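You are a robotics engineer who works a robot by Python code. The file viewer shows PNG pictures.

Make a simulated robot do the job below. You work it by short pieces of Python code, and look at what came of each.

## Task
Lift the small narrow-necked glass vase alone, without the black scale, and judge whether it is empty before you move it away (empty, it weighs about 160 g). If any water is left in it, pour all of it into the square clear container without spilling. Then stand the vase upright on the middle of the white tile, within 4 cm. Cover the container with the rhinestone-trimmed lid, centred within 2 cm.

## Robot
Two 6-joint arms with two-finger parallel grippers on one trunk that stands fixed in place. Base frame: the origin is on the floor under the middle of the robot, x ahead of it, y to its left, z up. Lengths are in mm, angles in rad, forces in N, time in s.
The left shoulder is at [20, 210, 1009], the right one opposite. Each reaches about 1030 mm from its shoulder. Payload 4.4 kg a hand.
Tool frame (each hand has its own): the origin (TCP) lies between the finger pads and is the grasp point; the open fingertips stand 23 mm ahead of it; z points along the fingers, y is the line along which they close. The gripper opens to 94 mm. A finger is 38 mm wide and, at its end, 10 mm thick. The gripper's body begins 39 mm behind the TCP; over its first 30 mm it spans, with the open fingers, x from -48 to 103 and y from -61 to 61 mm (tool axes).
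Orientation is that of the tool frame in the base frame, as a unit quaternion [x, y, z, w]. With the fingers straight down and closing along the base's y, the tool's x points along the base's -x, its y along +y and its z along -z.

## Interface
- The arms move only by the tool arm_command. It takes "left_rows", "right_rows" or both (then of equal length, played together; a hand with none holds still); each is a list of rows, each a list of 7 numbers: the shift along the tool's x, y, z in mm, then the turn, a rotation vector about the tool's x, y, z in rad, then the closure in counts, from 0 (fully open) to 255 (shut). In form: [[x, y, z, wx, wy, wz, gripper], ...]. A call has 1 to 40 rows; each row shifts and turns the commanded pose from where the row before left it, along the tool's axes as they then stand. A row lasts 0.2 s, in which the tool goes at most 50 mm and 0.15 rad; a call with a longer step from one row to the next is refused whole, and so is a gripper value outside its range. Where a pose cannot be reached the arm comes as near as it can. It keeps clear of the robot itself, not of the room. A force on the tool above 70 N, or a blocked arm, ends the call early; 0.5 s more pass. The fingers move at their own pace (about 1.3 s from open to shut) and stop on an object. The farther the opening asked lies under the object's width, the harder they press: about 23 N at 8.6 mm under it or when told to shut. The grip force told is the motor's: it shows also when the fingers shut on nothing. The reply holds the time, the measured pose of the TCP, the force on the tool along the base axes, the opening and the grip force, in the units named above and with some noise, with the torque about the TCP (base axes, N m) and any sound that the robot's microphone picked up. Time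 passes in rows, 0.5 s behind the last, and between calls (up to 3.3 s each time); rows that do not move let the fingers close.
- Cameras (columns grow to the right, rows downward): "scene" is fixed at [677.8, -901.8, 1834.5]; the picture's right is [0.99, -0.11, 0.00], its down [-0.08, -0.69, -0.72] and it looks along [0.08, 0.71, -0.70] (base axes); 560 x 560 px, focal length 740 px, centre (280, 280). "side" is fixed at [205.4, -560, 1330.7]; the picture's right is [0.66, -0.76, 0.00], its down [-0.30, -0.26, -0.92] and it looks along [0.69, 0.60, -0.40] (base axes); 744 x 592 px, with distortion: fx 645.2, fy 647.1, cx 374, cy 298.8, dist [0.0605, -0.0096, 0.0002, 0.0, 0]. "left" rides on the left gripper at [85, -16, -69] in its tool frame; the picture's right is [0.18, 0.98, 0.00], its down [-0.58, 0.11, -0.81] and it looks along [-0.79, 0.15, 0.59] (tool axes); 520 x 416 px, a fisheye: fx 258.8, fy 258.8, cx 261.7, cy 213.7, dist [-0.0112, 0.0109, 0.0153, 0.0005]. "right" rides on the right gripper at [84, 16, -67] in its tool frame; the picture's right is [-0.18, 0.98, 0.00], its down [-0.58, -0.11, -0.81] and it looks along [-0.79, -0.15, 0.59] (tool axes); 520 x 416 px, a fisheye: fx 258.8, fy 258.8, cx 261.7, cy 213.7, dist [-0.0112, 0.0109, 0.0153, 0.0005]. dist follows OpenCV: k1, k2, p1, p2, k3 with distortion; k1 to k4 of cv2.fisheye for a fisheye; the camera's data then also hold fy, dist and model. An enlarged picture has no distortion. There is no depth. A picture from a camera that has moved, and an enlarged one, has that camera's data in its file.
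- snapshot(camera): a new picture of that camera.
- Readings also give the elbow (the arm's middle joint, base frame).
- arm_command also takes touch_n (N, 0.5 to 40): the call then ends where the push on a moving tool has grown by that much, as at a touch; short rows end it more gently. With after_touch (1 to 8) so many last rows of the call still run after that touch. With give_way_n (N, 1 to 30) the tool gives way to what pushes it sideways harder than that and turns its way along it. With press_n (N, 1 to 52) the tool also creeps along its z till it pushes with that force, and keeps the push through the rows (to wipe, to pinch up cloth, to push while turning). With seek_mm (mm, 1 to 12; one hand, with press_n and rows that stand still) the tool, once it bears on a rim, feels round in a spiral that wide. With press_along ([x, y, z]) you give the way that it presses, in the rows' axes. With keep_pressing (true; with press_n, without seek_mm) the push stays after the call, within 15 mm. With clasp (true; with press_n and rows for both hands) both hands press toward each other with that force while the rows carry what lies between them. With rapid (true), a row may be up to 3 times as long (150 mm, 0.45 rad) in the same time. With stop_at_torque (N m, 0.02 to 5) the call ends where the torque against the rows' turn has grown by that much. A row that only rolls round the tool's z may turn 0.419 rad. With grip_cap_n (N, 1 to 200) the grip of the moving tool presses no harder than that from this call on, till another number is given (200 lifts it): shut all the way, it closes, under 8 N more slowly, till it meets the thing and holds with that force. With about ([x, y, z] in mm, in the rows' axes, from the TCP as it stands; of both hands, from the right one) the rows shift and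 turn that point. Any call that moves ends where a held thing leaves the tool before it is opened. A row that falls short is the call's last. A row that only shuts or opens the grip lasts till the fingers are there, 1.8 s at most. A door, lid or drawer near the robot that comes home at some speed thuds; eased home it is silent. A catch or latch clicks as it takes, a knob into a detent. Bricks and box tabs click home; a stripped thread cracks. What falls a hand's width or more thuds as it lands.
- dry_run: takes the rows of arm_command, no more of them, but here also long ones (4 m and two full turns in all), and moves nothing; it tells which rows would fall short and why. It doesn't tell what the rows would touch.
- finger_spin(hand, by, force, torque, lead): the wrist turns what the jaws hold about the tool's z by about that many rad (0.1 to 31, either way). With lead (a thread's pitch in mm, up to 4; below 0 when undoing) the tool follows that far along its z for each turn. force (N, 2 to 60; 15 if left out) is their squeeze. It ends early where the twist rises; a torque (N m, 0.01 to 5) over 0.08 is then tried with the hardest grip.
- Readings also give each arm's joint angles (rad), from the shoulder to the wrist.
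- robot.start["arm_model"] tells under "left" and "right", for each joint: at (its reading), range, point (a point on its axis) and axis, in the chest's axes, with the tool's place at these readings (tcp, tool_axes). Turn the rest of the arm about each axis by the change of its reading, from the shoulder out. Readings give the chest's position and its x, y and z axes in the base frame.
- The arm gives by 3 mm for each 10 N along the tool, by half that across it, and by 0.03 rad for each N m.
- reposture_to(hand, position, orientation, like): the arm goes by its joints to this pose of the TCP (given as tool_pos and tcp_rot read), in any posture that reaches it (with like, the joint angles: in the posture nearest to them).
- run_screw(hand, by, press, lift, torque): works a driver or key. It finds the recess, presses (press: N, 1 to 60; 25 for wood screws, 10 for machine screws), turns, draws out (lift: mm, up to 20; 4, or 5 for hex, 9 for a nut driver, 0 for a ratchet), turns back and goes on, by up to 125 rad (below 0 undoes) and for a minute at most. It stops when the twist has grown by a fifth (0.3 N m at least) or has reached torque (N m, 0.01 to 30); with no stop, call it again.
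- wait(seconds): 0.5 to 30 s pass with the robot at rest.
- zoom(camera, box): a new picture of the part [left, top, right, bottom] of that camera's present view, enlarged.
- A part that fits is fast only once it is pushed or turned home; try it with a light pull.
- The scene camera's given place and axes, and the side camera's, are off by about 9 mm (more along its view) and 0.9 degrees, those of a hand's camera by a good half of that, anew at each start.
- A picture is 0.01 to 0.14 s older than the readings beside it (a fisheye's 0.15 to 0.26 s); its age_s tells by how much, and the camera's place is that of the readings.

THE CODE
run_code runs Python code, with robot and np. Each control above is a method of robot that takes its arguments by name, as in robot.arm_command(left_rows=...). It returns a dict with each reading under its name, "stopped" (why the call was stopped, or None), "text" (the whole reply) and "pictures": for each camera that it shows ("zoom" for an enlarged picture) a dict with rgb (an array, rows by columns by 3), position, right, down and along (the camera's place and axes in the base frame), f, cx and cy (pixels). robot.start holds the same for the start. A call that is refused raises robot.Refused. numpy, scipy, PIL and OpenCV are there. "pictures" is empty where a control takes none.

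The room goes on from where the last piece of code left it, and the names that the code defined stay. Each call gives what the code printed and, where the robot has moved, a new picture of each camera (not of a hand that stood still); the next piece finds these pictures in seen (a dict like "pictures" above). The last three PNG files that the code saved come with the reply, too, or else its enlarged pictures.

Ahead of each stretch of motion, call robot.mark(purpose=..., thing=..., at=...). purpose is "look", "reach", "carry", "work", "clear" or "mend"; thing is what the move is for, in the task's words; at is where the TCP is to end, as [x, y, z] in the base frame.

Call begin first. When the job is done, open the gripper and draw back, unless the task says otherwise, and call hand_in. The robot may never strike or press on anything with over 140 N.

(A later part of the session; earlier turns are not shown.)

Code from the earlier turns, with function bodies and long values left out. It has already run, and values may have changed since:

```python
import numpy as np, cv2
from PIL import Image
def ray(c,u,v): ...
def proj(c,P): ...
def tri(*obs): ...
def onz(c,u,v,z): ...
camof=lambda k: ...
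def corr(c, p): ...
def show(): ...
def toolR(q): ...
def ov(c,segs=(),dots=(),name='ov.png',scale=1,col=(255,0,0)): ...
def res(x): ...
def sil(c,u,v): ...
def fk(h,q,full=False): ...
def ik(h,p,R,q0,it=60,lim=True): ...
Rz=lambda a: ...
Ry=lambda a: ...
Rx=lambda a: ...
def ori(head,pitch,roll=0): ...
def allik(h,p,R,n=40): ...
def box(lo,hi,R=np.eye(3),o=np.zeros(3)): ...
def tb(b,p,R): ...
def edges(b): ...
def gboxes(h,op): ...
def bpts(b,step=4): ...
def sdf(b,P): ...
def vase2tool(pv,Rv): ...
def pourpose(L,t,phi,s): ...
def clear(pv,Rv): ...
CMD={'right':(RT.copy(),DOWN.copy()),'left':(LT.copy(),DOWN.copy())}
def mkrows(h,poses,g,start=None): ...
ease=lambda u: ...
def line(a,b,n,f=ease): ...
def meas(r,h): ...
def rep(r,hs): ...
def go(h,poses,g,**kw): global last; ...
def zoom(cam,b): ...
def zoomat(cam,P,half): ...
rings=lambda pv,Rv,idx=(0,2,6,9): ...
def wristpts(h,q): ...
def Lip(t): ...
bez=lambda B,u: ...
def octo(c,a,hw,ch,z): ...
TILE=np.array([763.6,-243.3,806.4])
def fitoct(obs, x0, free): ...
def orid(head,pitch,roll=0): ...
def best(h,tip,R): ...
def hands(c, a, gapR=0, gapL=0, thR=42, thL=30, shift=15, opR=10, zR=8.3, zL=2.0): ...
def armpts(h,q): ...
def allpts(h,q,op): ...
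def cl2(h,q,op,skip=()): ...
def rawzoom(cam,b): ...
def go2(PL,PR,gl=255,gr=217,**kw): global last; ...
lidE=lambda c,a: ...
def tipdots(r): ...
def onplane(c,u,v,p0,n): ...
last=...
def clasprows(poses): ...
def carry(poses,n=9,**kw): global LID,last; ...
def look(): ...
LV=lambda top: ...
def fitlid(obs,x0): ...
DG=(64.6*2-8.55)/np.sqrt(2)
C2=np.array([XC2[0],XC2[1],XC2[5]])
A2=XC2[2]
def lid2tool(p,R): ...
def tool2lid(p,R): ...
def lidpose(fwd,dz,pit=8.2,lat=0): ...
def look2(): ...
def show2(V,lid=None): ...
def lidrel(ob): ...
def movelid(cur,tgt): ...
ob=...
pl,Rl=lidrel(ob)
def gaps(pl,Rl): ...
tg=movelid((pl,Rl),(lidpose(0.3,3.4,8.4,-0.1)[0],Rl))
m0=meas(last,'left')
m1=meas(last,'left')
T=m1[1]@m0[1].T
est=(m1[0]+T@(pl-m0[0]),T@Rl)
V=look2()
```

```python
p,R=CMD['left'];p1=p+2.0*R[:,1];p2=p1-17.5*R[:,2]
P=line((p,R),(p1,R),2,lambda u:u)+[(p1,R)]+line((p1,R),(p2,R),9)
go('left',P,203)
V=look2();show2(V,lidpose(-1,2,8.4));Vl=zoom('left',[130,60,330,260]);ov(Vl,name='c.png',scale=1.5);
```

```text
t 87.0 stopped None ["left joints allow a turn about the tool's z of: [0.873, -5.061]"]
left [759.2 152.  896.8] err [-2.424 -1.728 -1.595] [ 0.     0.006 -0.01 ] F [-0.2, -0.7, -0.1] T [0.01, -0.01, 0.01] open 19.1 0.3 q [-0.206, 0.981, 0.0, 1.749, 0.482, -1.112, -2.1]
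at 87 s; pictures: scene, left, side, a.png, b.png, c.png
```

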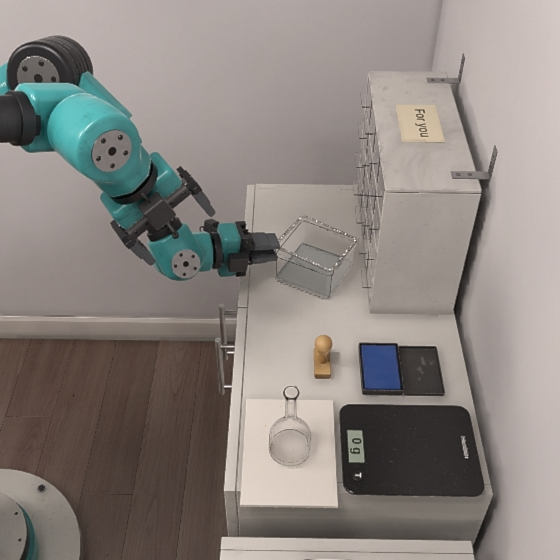

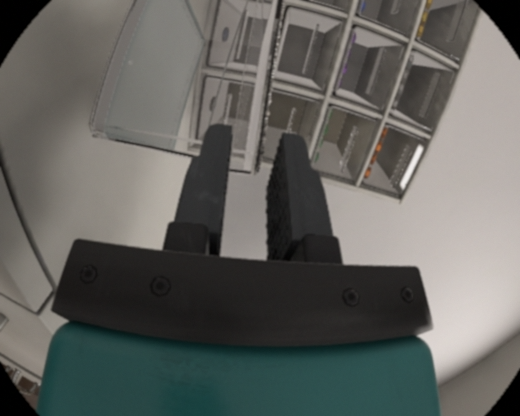

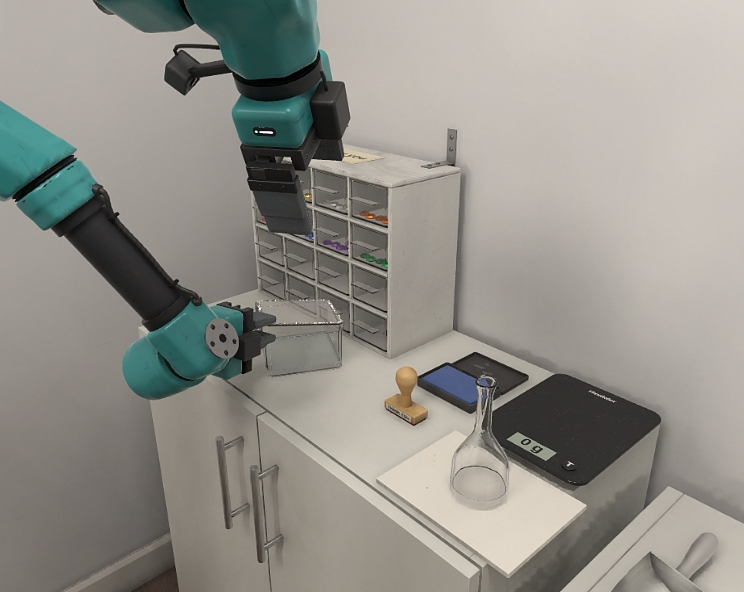

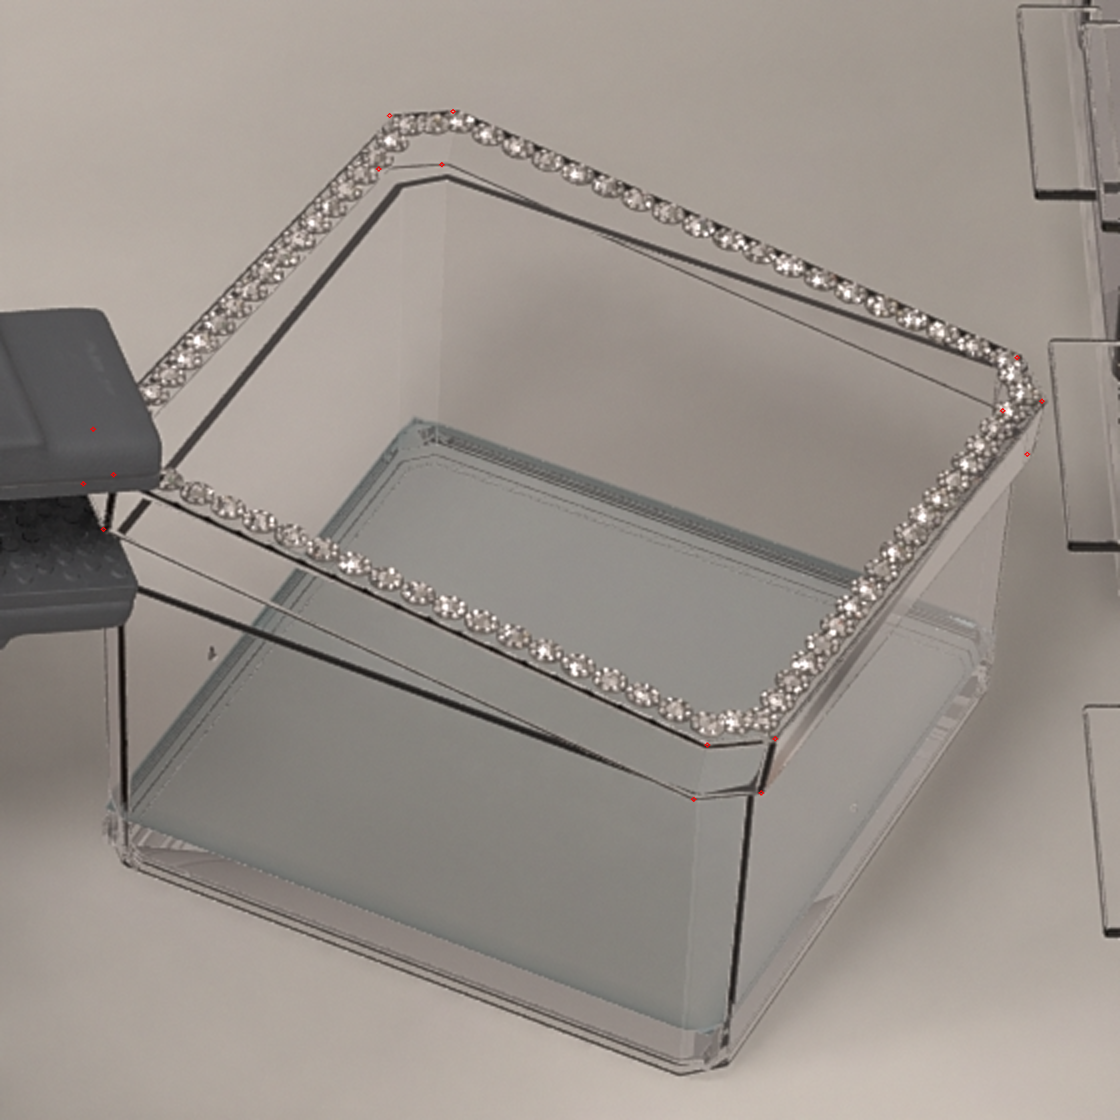

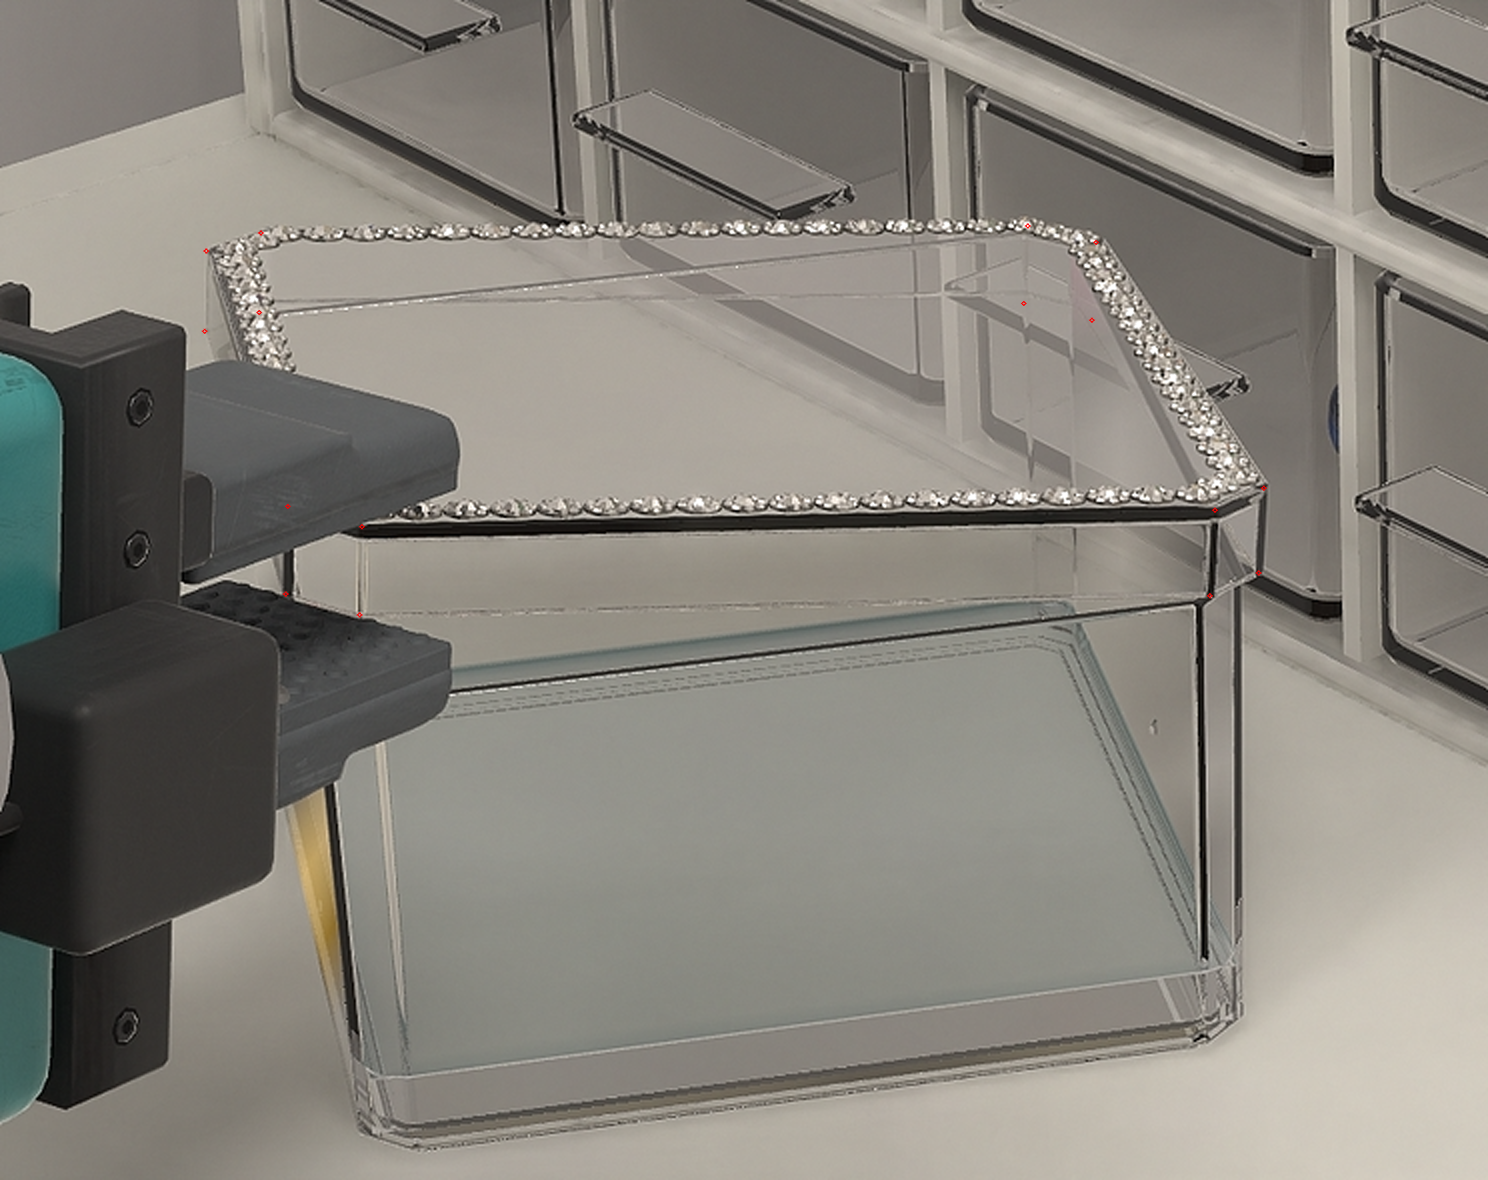

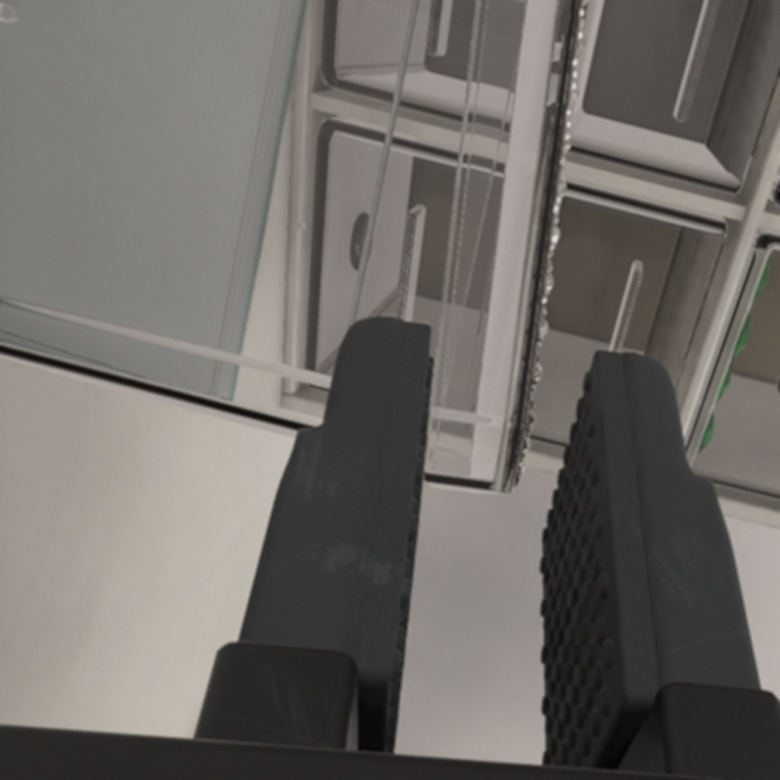

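```python
p,R=CMD['left'];f=Rz(A2-45)[:,0]
P=[(p-[0,0,25*u]-f*(0.5*u+2.5*u**3),R) for u in ease(np.arange(1,11)/10)]
go('left',P,203,touch_n=4)
V=look2();show2(V,lidpose(0,-10.2,0));Vl=zoom('left',[130,30,350,250]);ov(Vl,name='c.png',scale=1.5);
```

```text
t 89.3 stopped None ["left joints allow a turn about the tool's z of: [0.873, -5.061]"]
left [757.1 151.9 872.2] err [-1.577 -1.269 -1.195] [ 0.     0.006 -0.01 ] F [-0.8, 0.0, -0.5] T [-0.05, 0.0, 0.03] open 19.1 0.1 q [-0.194, 1.023, 0.0, 1.751, 0.459, -1.15, -2.073]
at 89 s; pictures: scene, left, side, a.png, b.png, c.png
```

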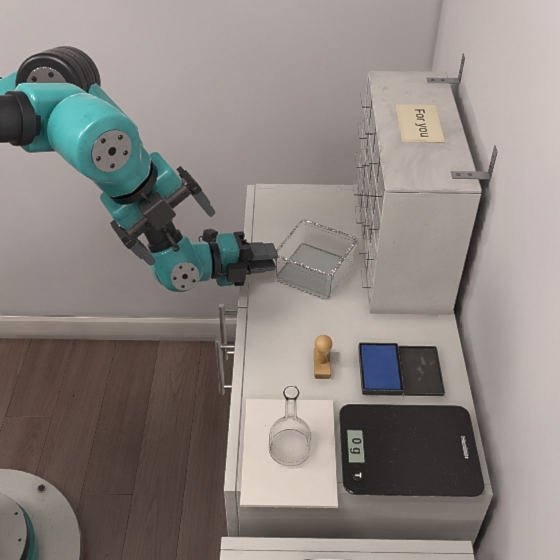

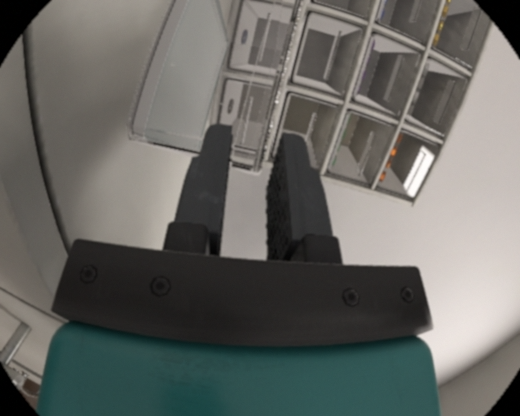

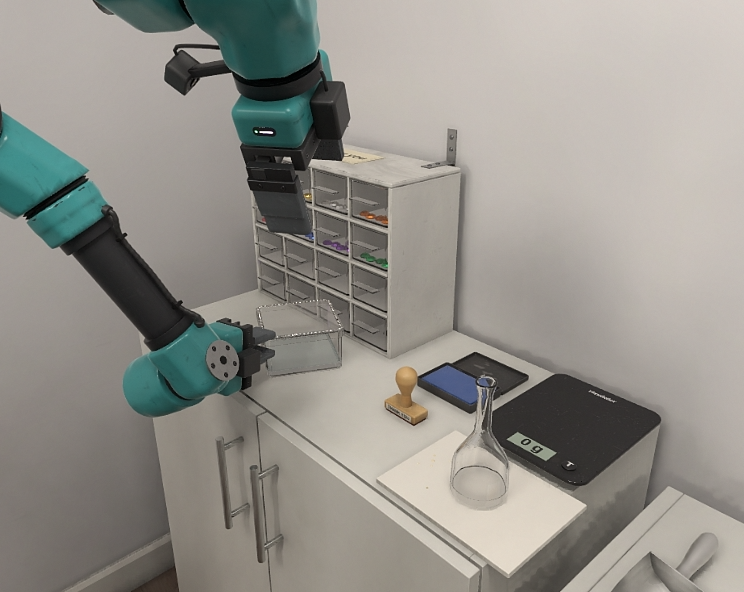

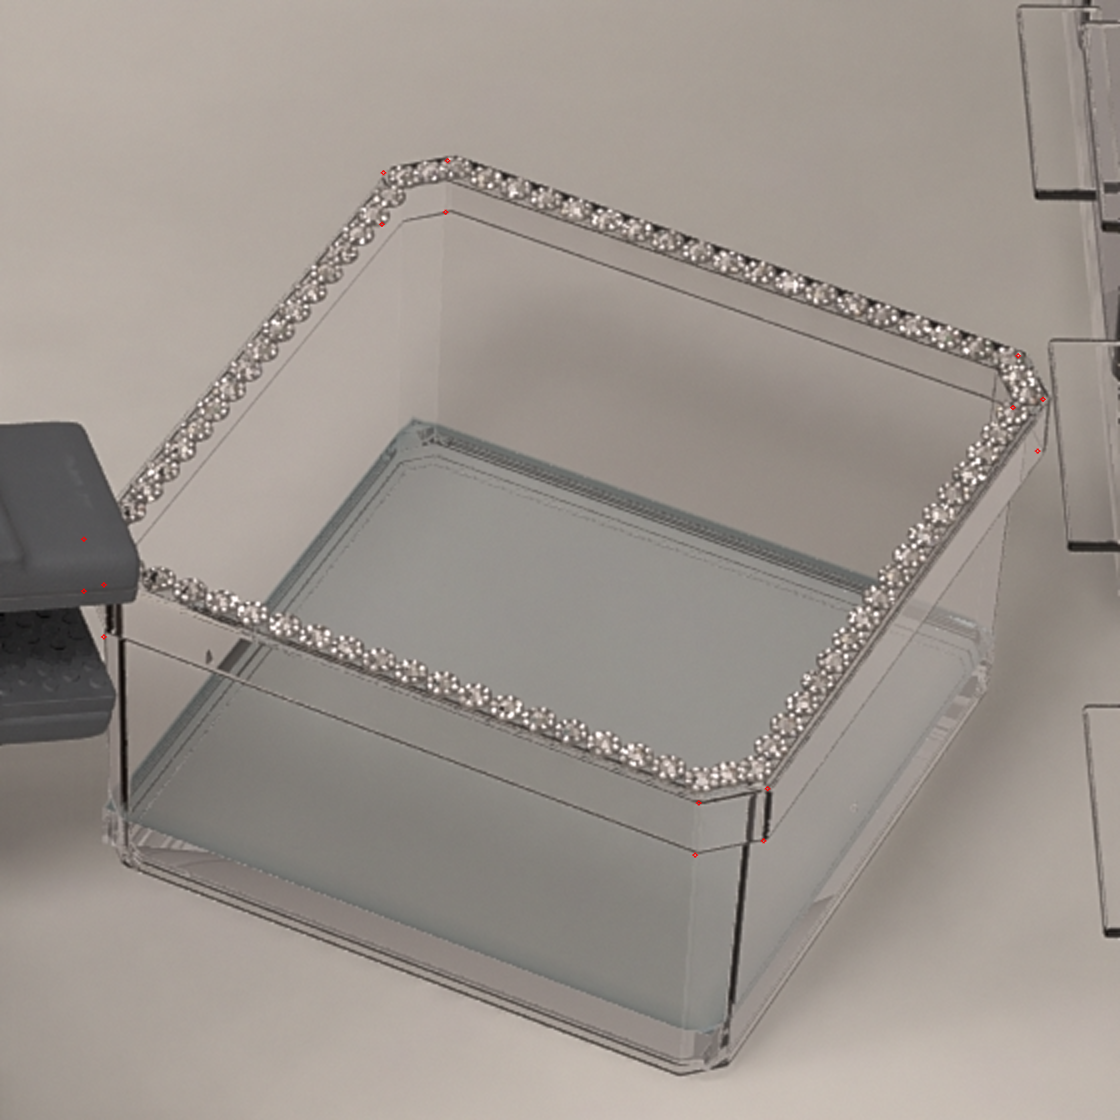

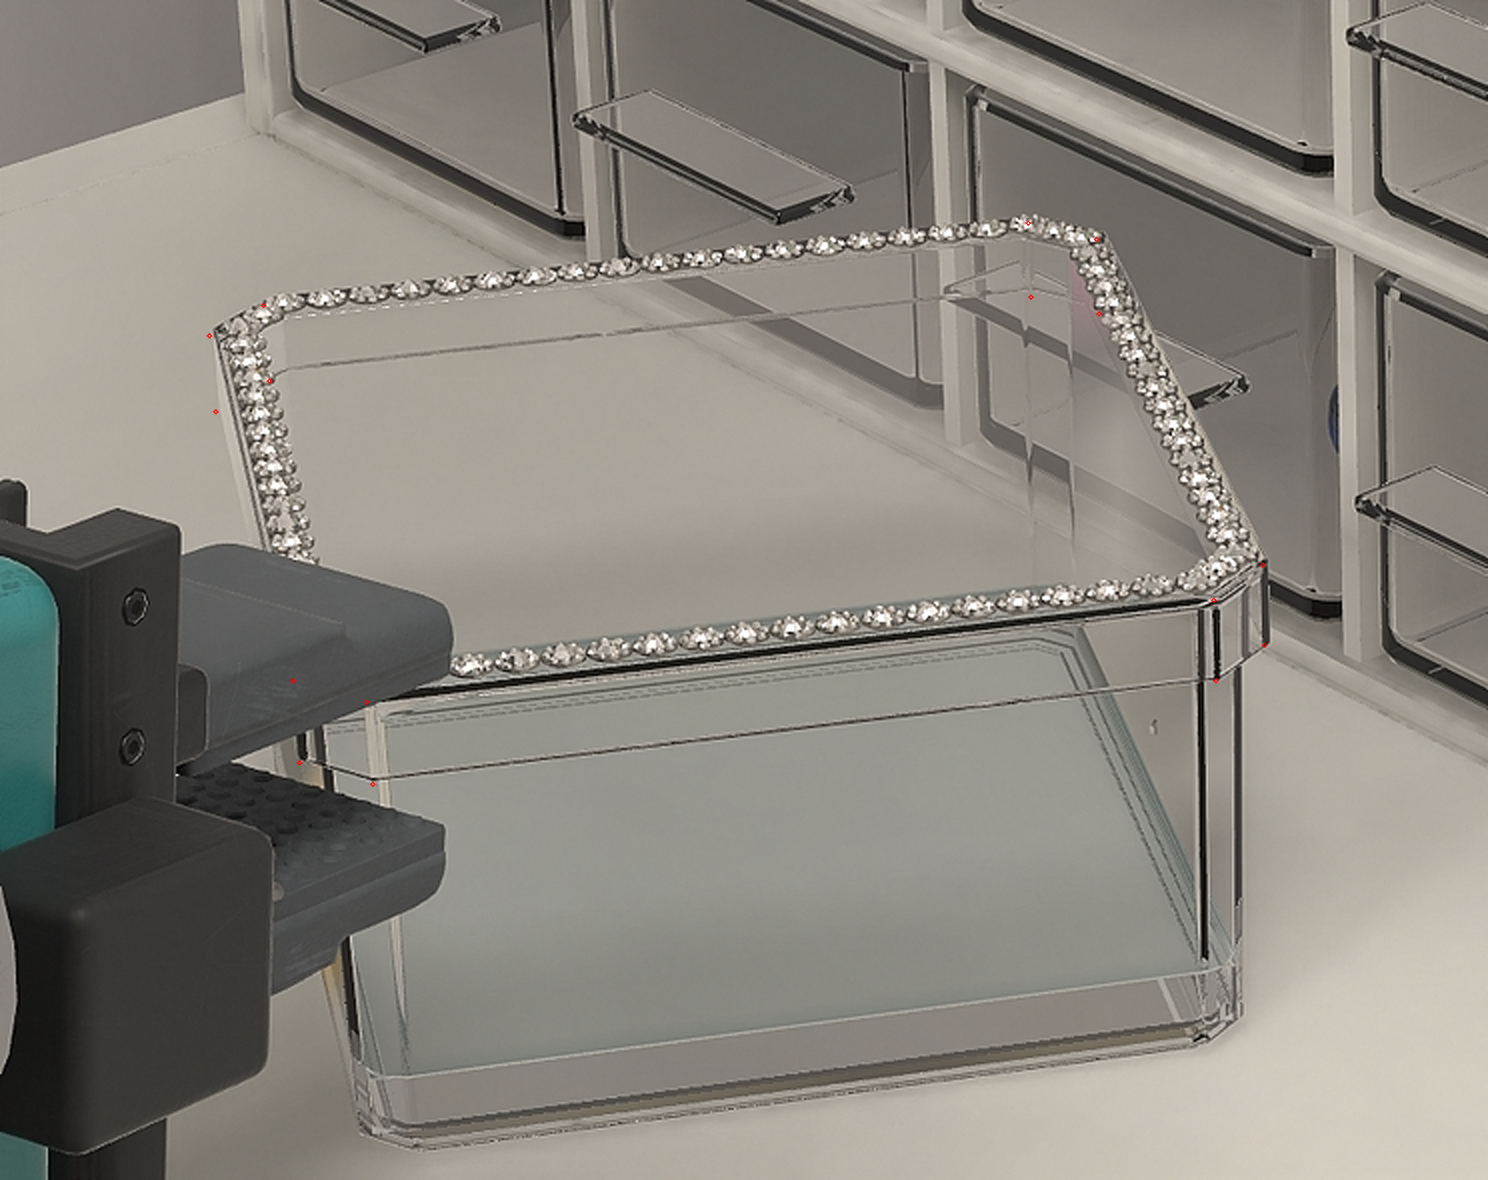

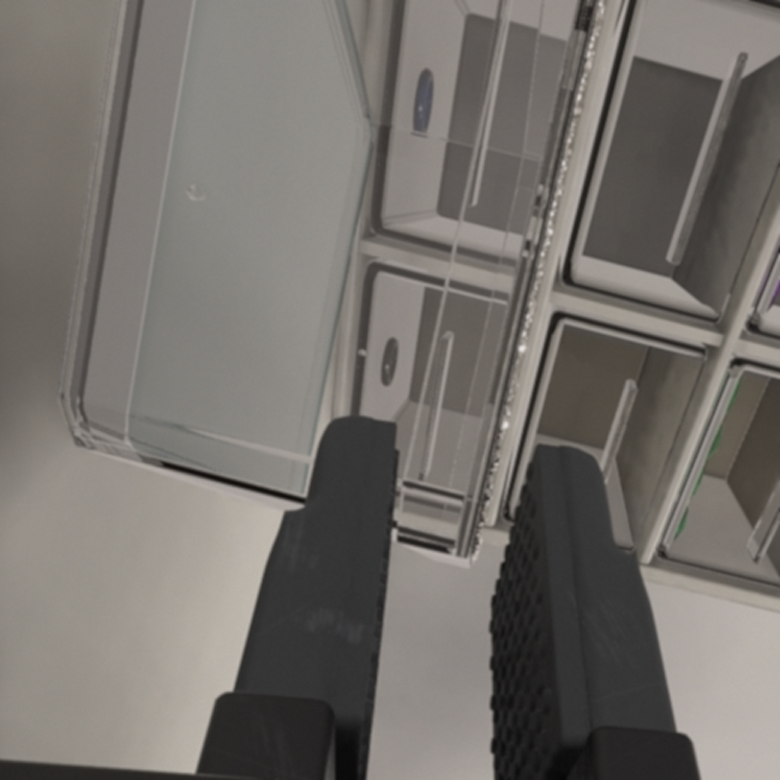

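```python
p,R=CMD['left'];pe=p-125*f+[0,45,115]
B=np.array([p,p-70*f,pe+[10,-20,-60],pe])
robot.mark(purpose='clear',thing='rhinestone-trimmed lid',at=pe.tolist())
go('left',[(bez(B,u),R) for u in ease(np.arange(1,13)/12)],[203]*3+[0]*9)
V=look2();show2(V,lidpose(0,-10.2,0))
vs=zoomat('side',TILE+[0,0,55],140);vc=zoomat('scene',TILE+[0,0,30],75)
E=rings(TILE,np.eye(3),(0,9))
a=ov(vs,E,name=None);b=ov(vc,E,name=None)
Image.fromarray(np.hstack([a[:560],b])).save('c.png')
```

```text
t 92.0 stopped None ["left joints allow a turn about the tool's z of: [0.873, -5.061]"]
left [634.1 174.7 983.6] err [-1.769 -0.159 -4.795] [ 0.004  0.007 -0.003] F [-0.6, 0.4, -0.9] T [0.02, -0.04, -0.02] open 93.9 0.0 q [-0.281, 0.693, 0.0, 2.152, 0.543, -1.229, -2.07]
at 92 s; pictures: scene, left, side, a.png, b.png, c.png
```

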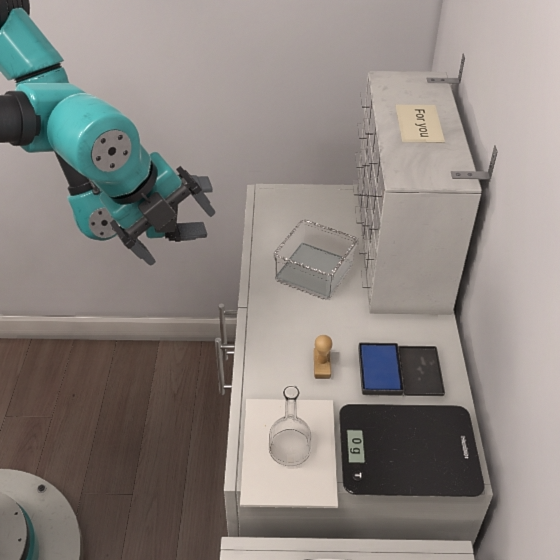

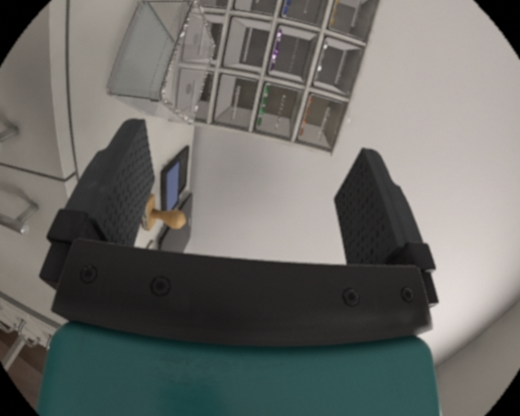

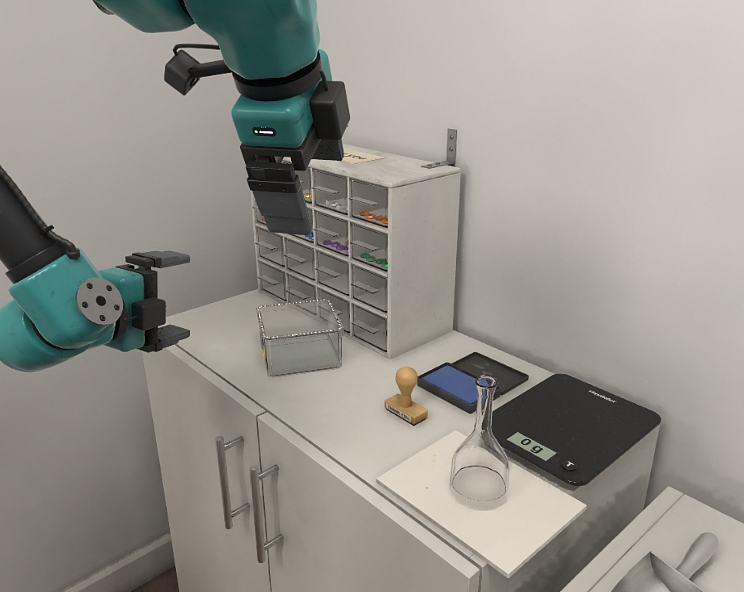

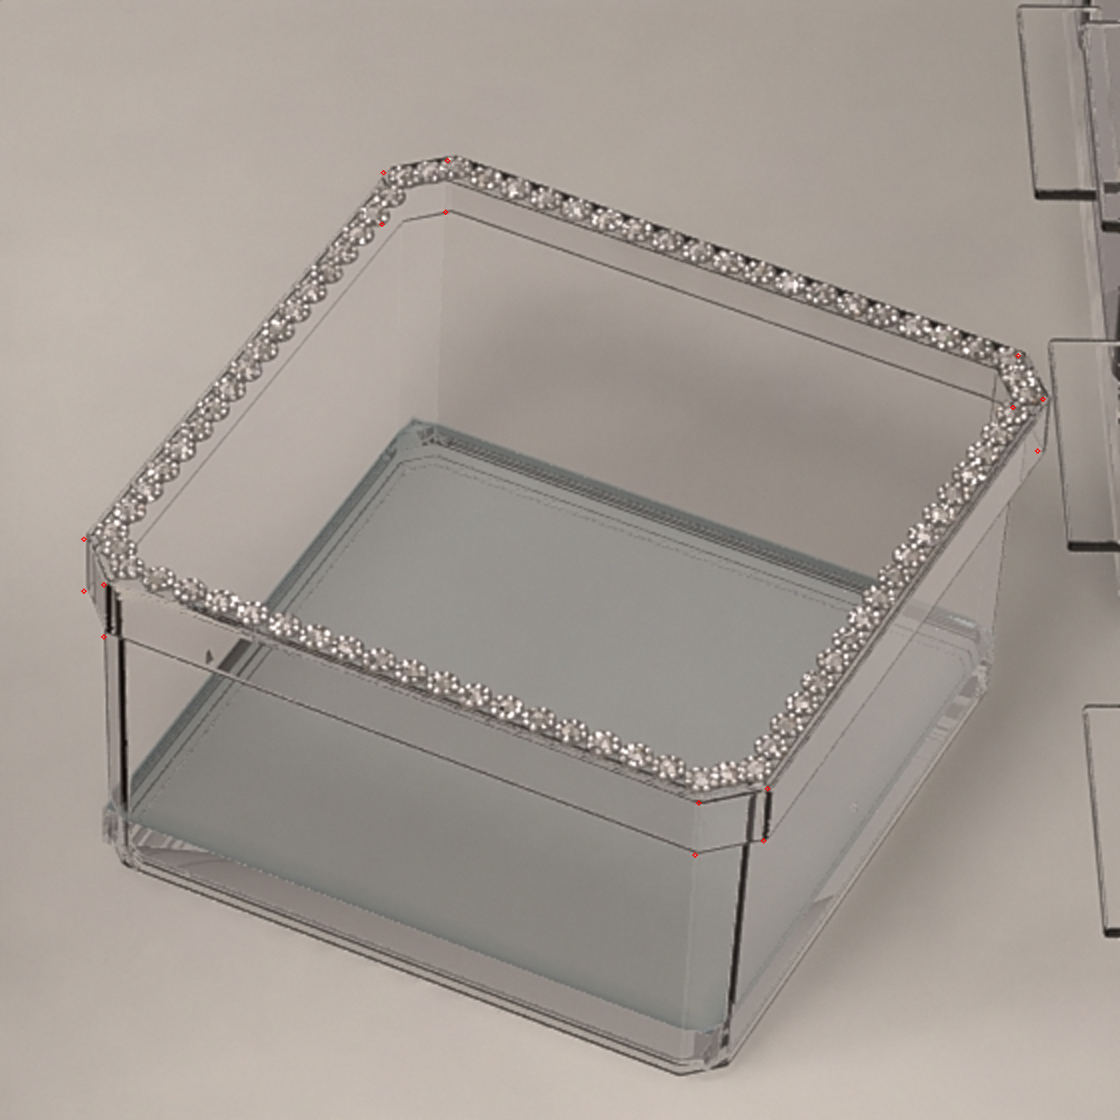

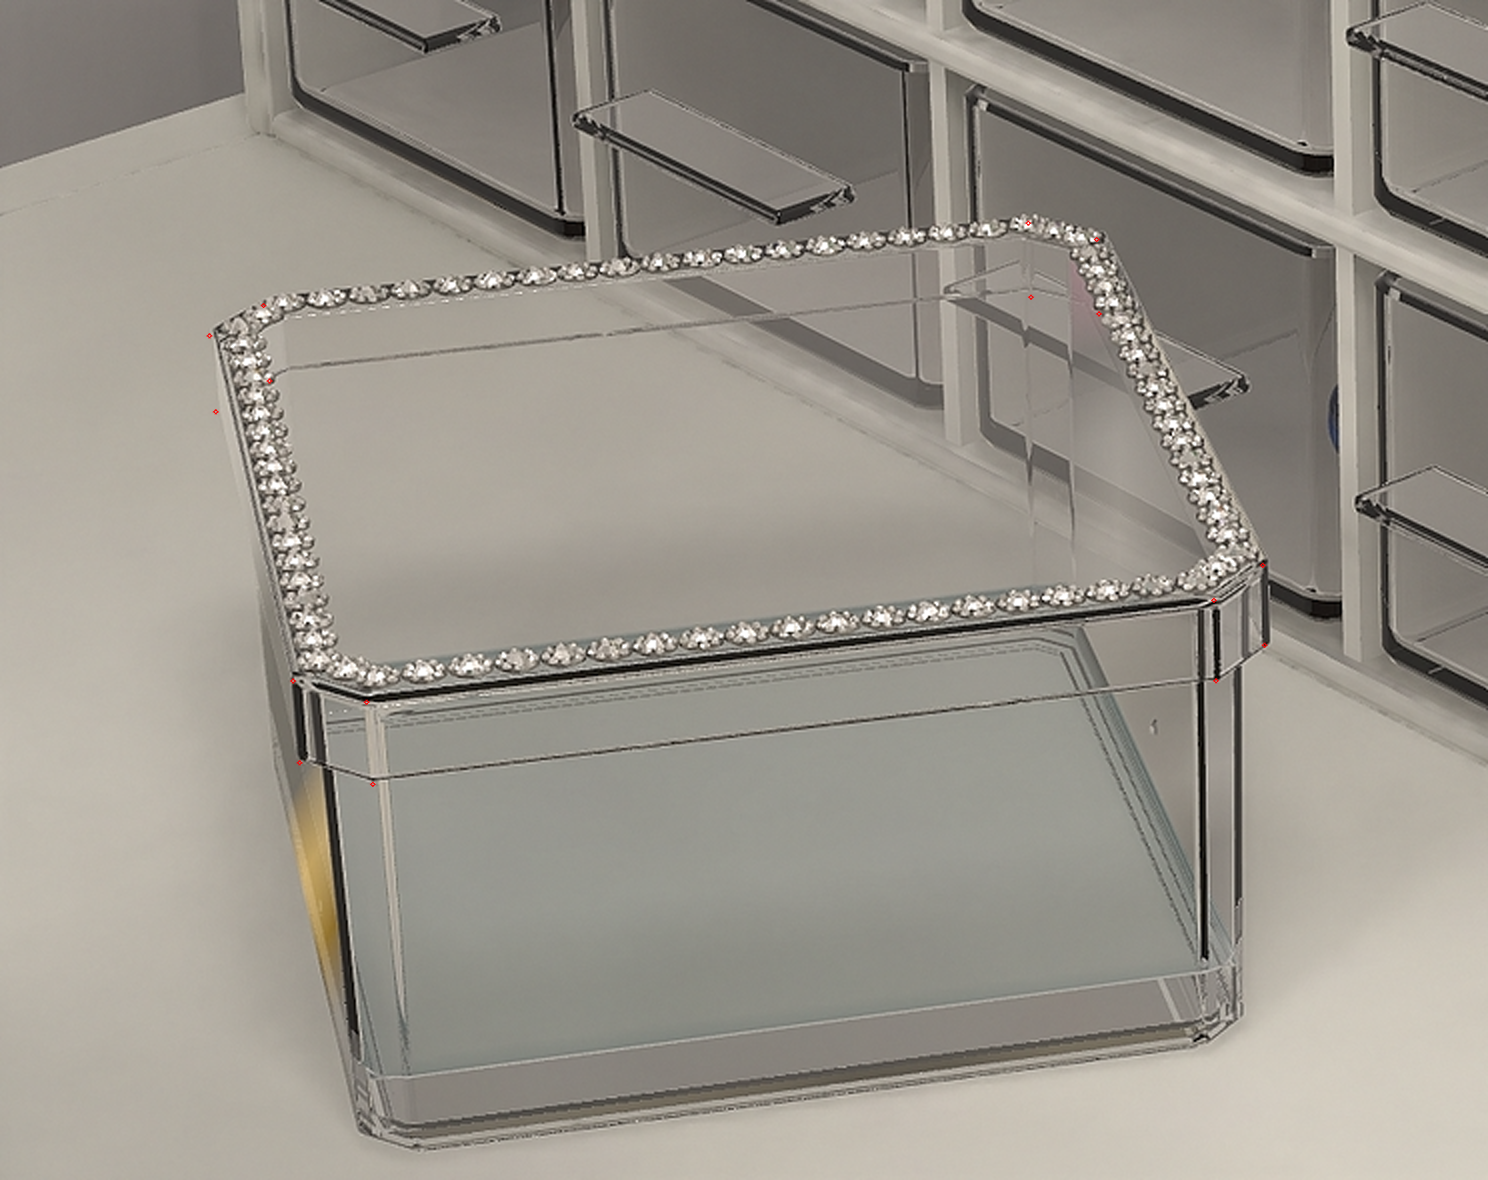

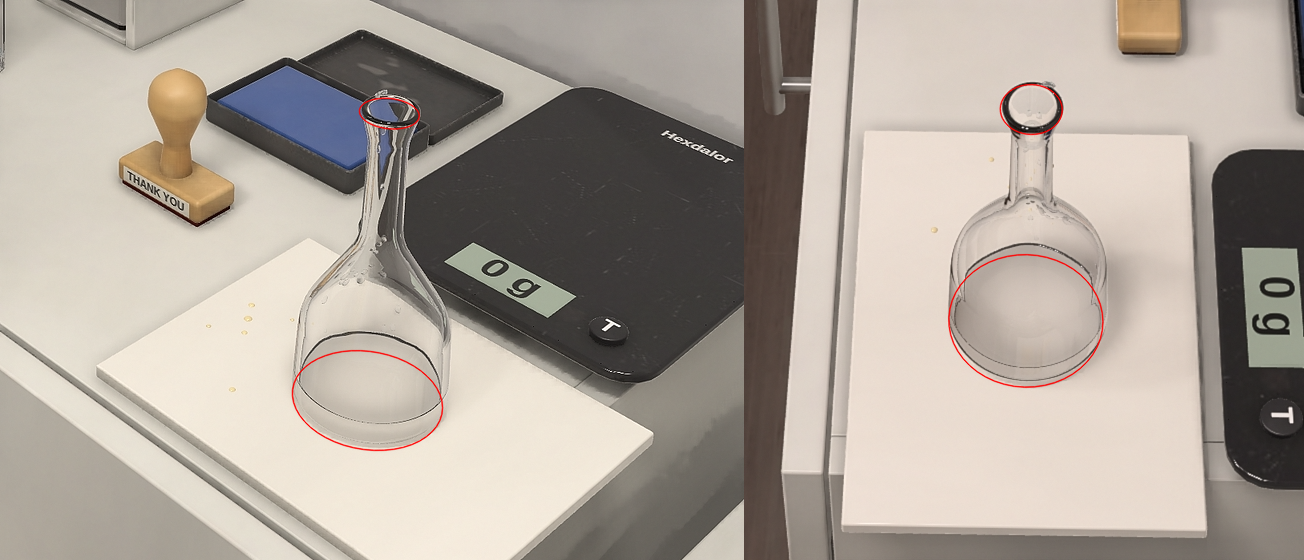

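Request:
hand_in()

```text
Handed in.
```

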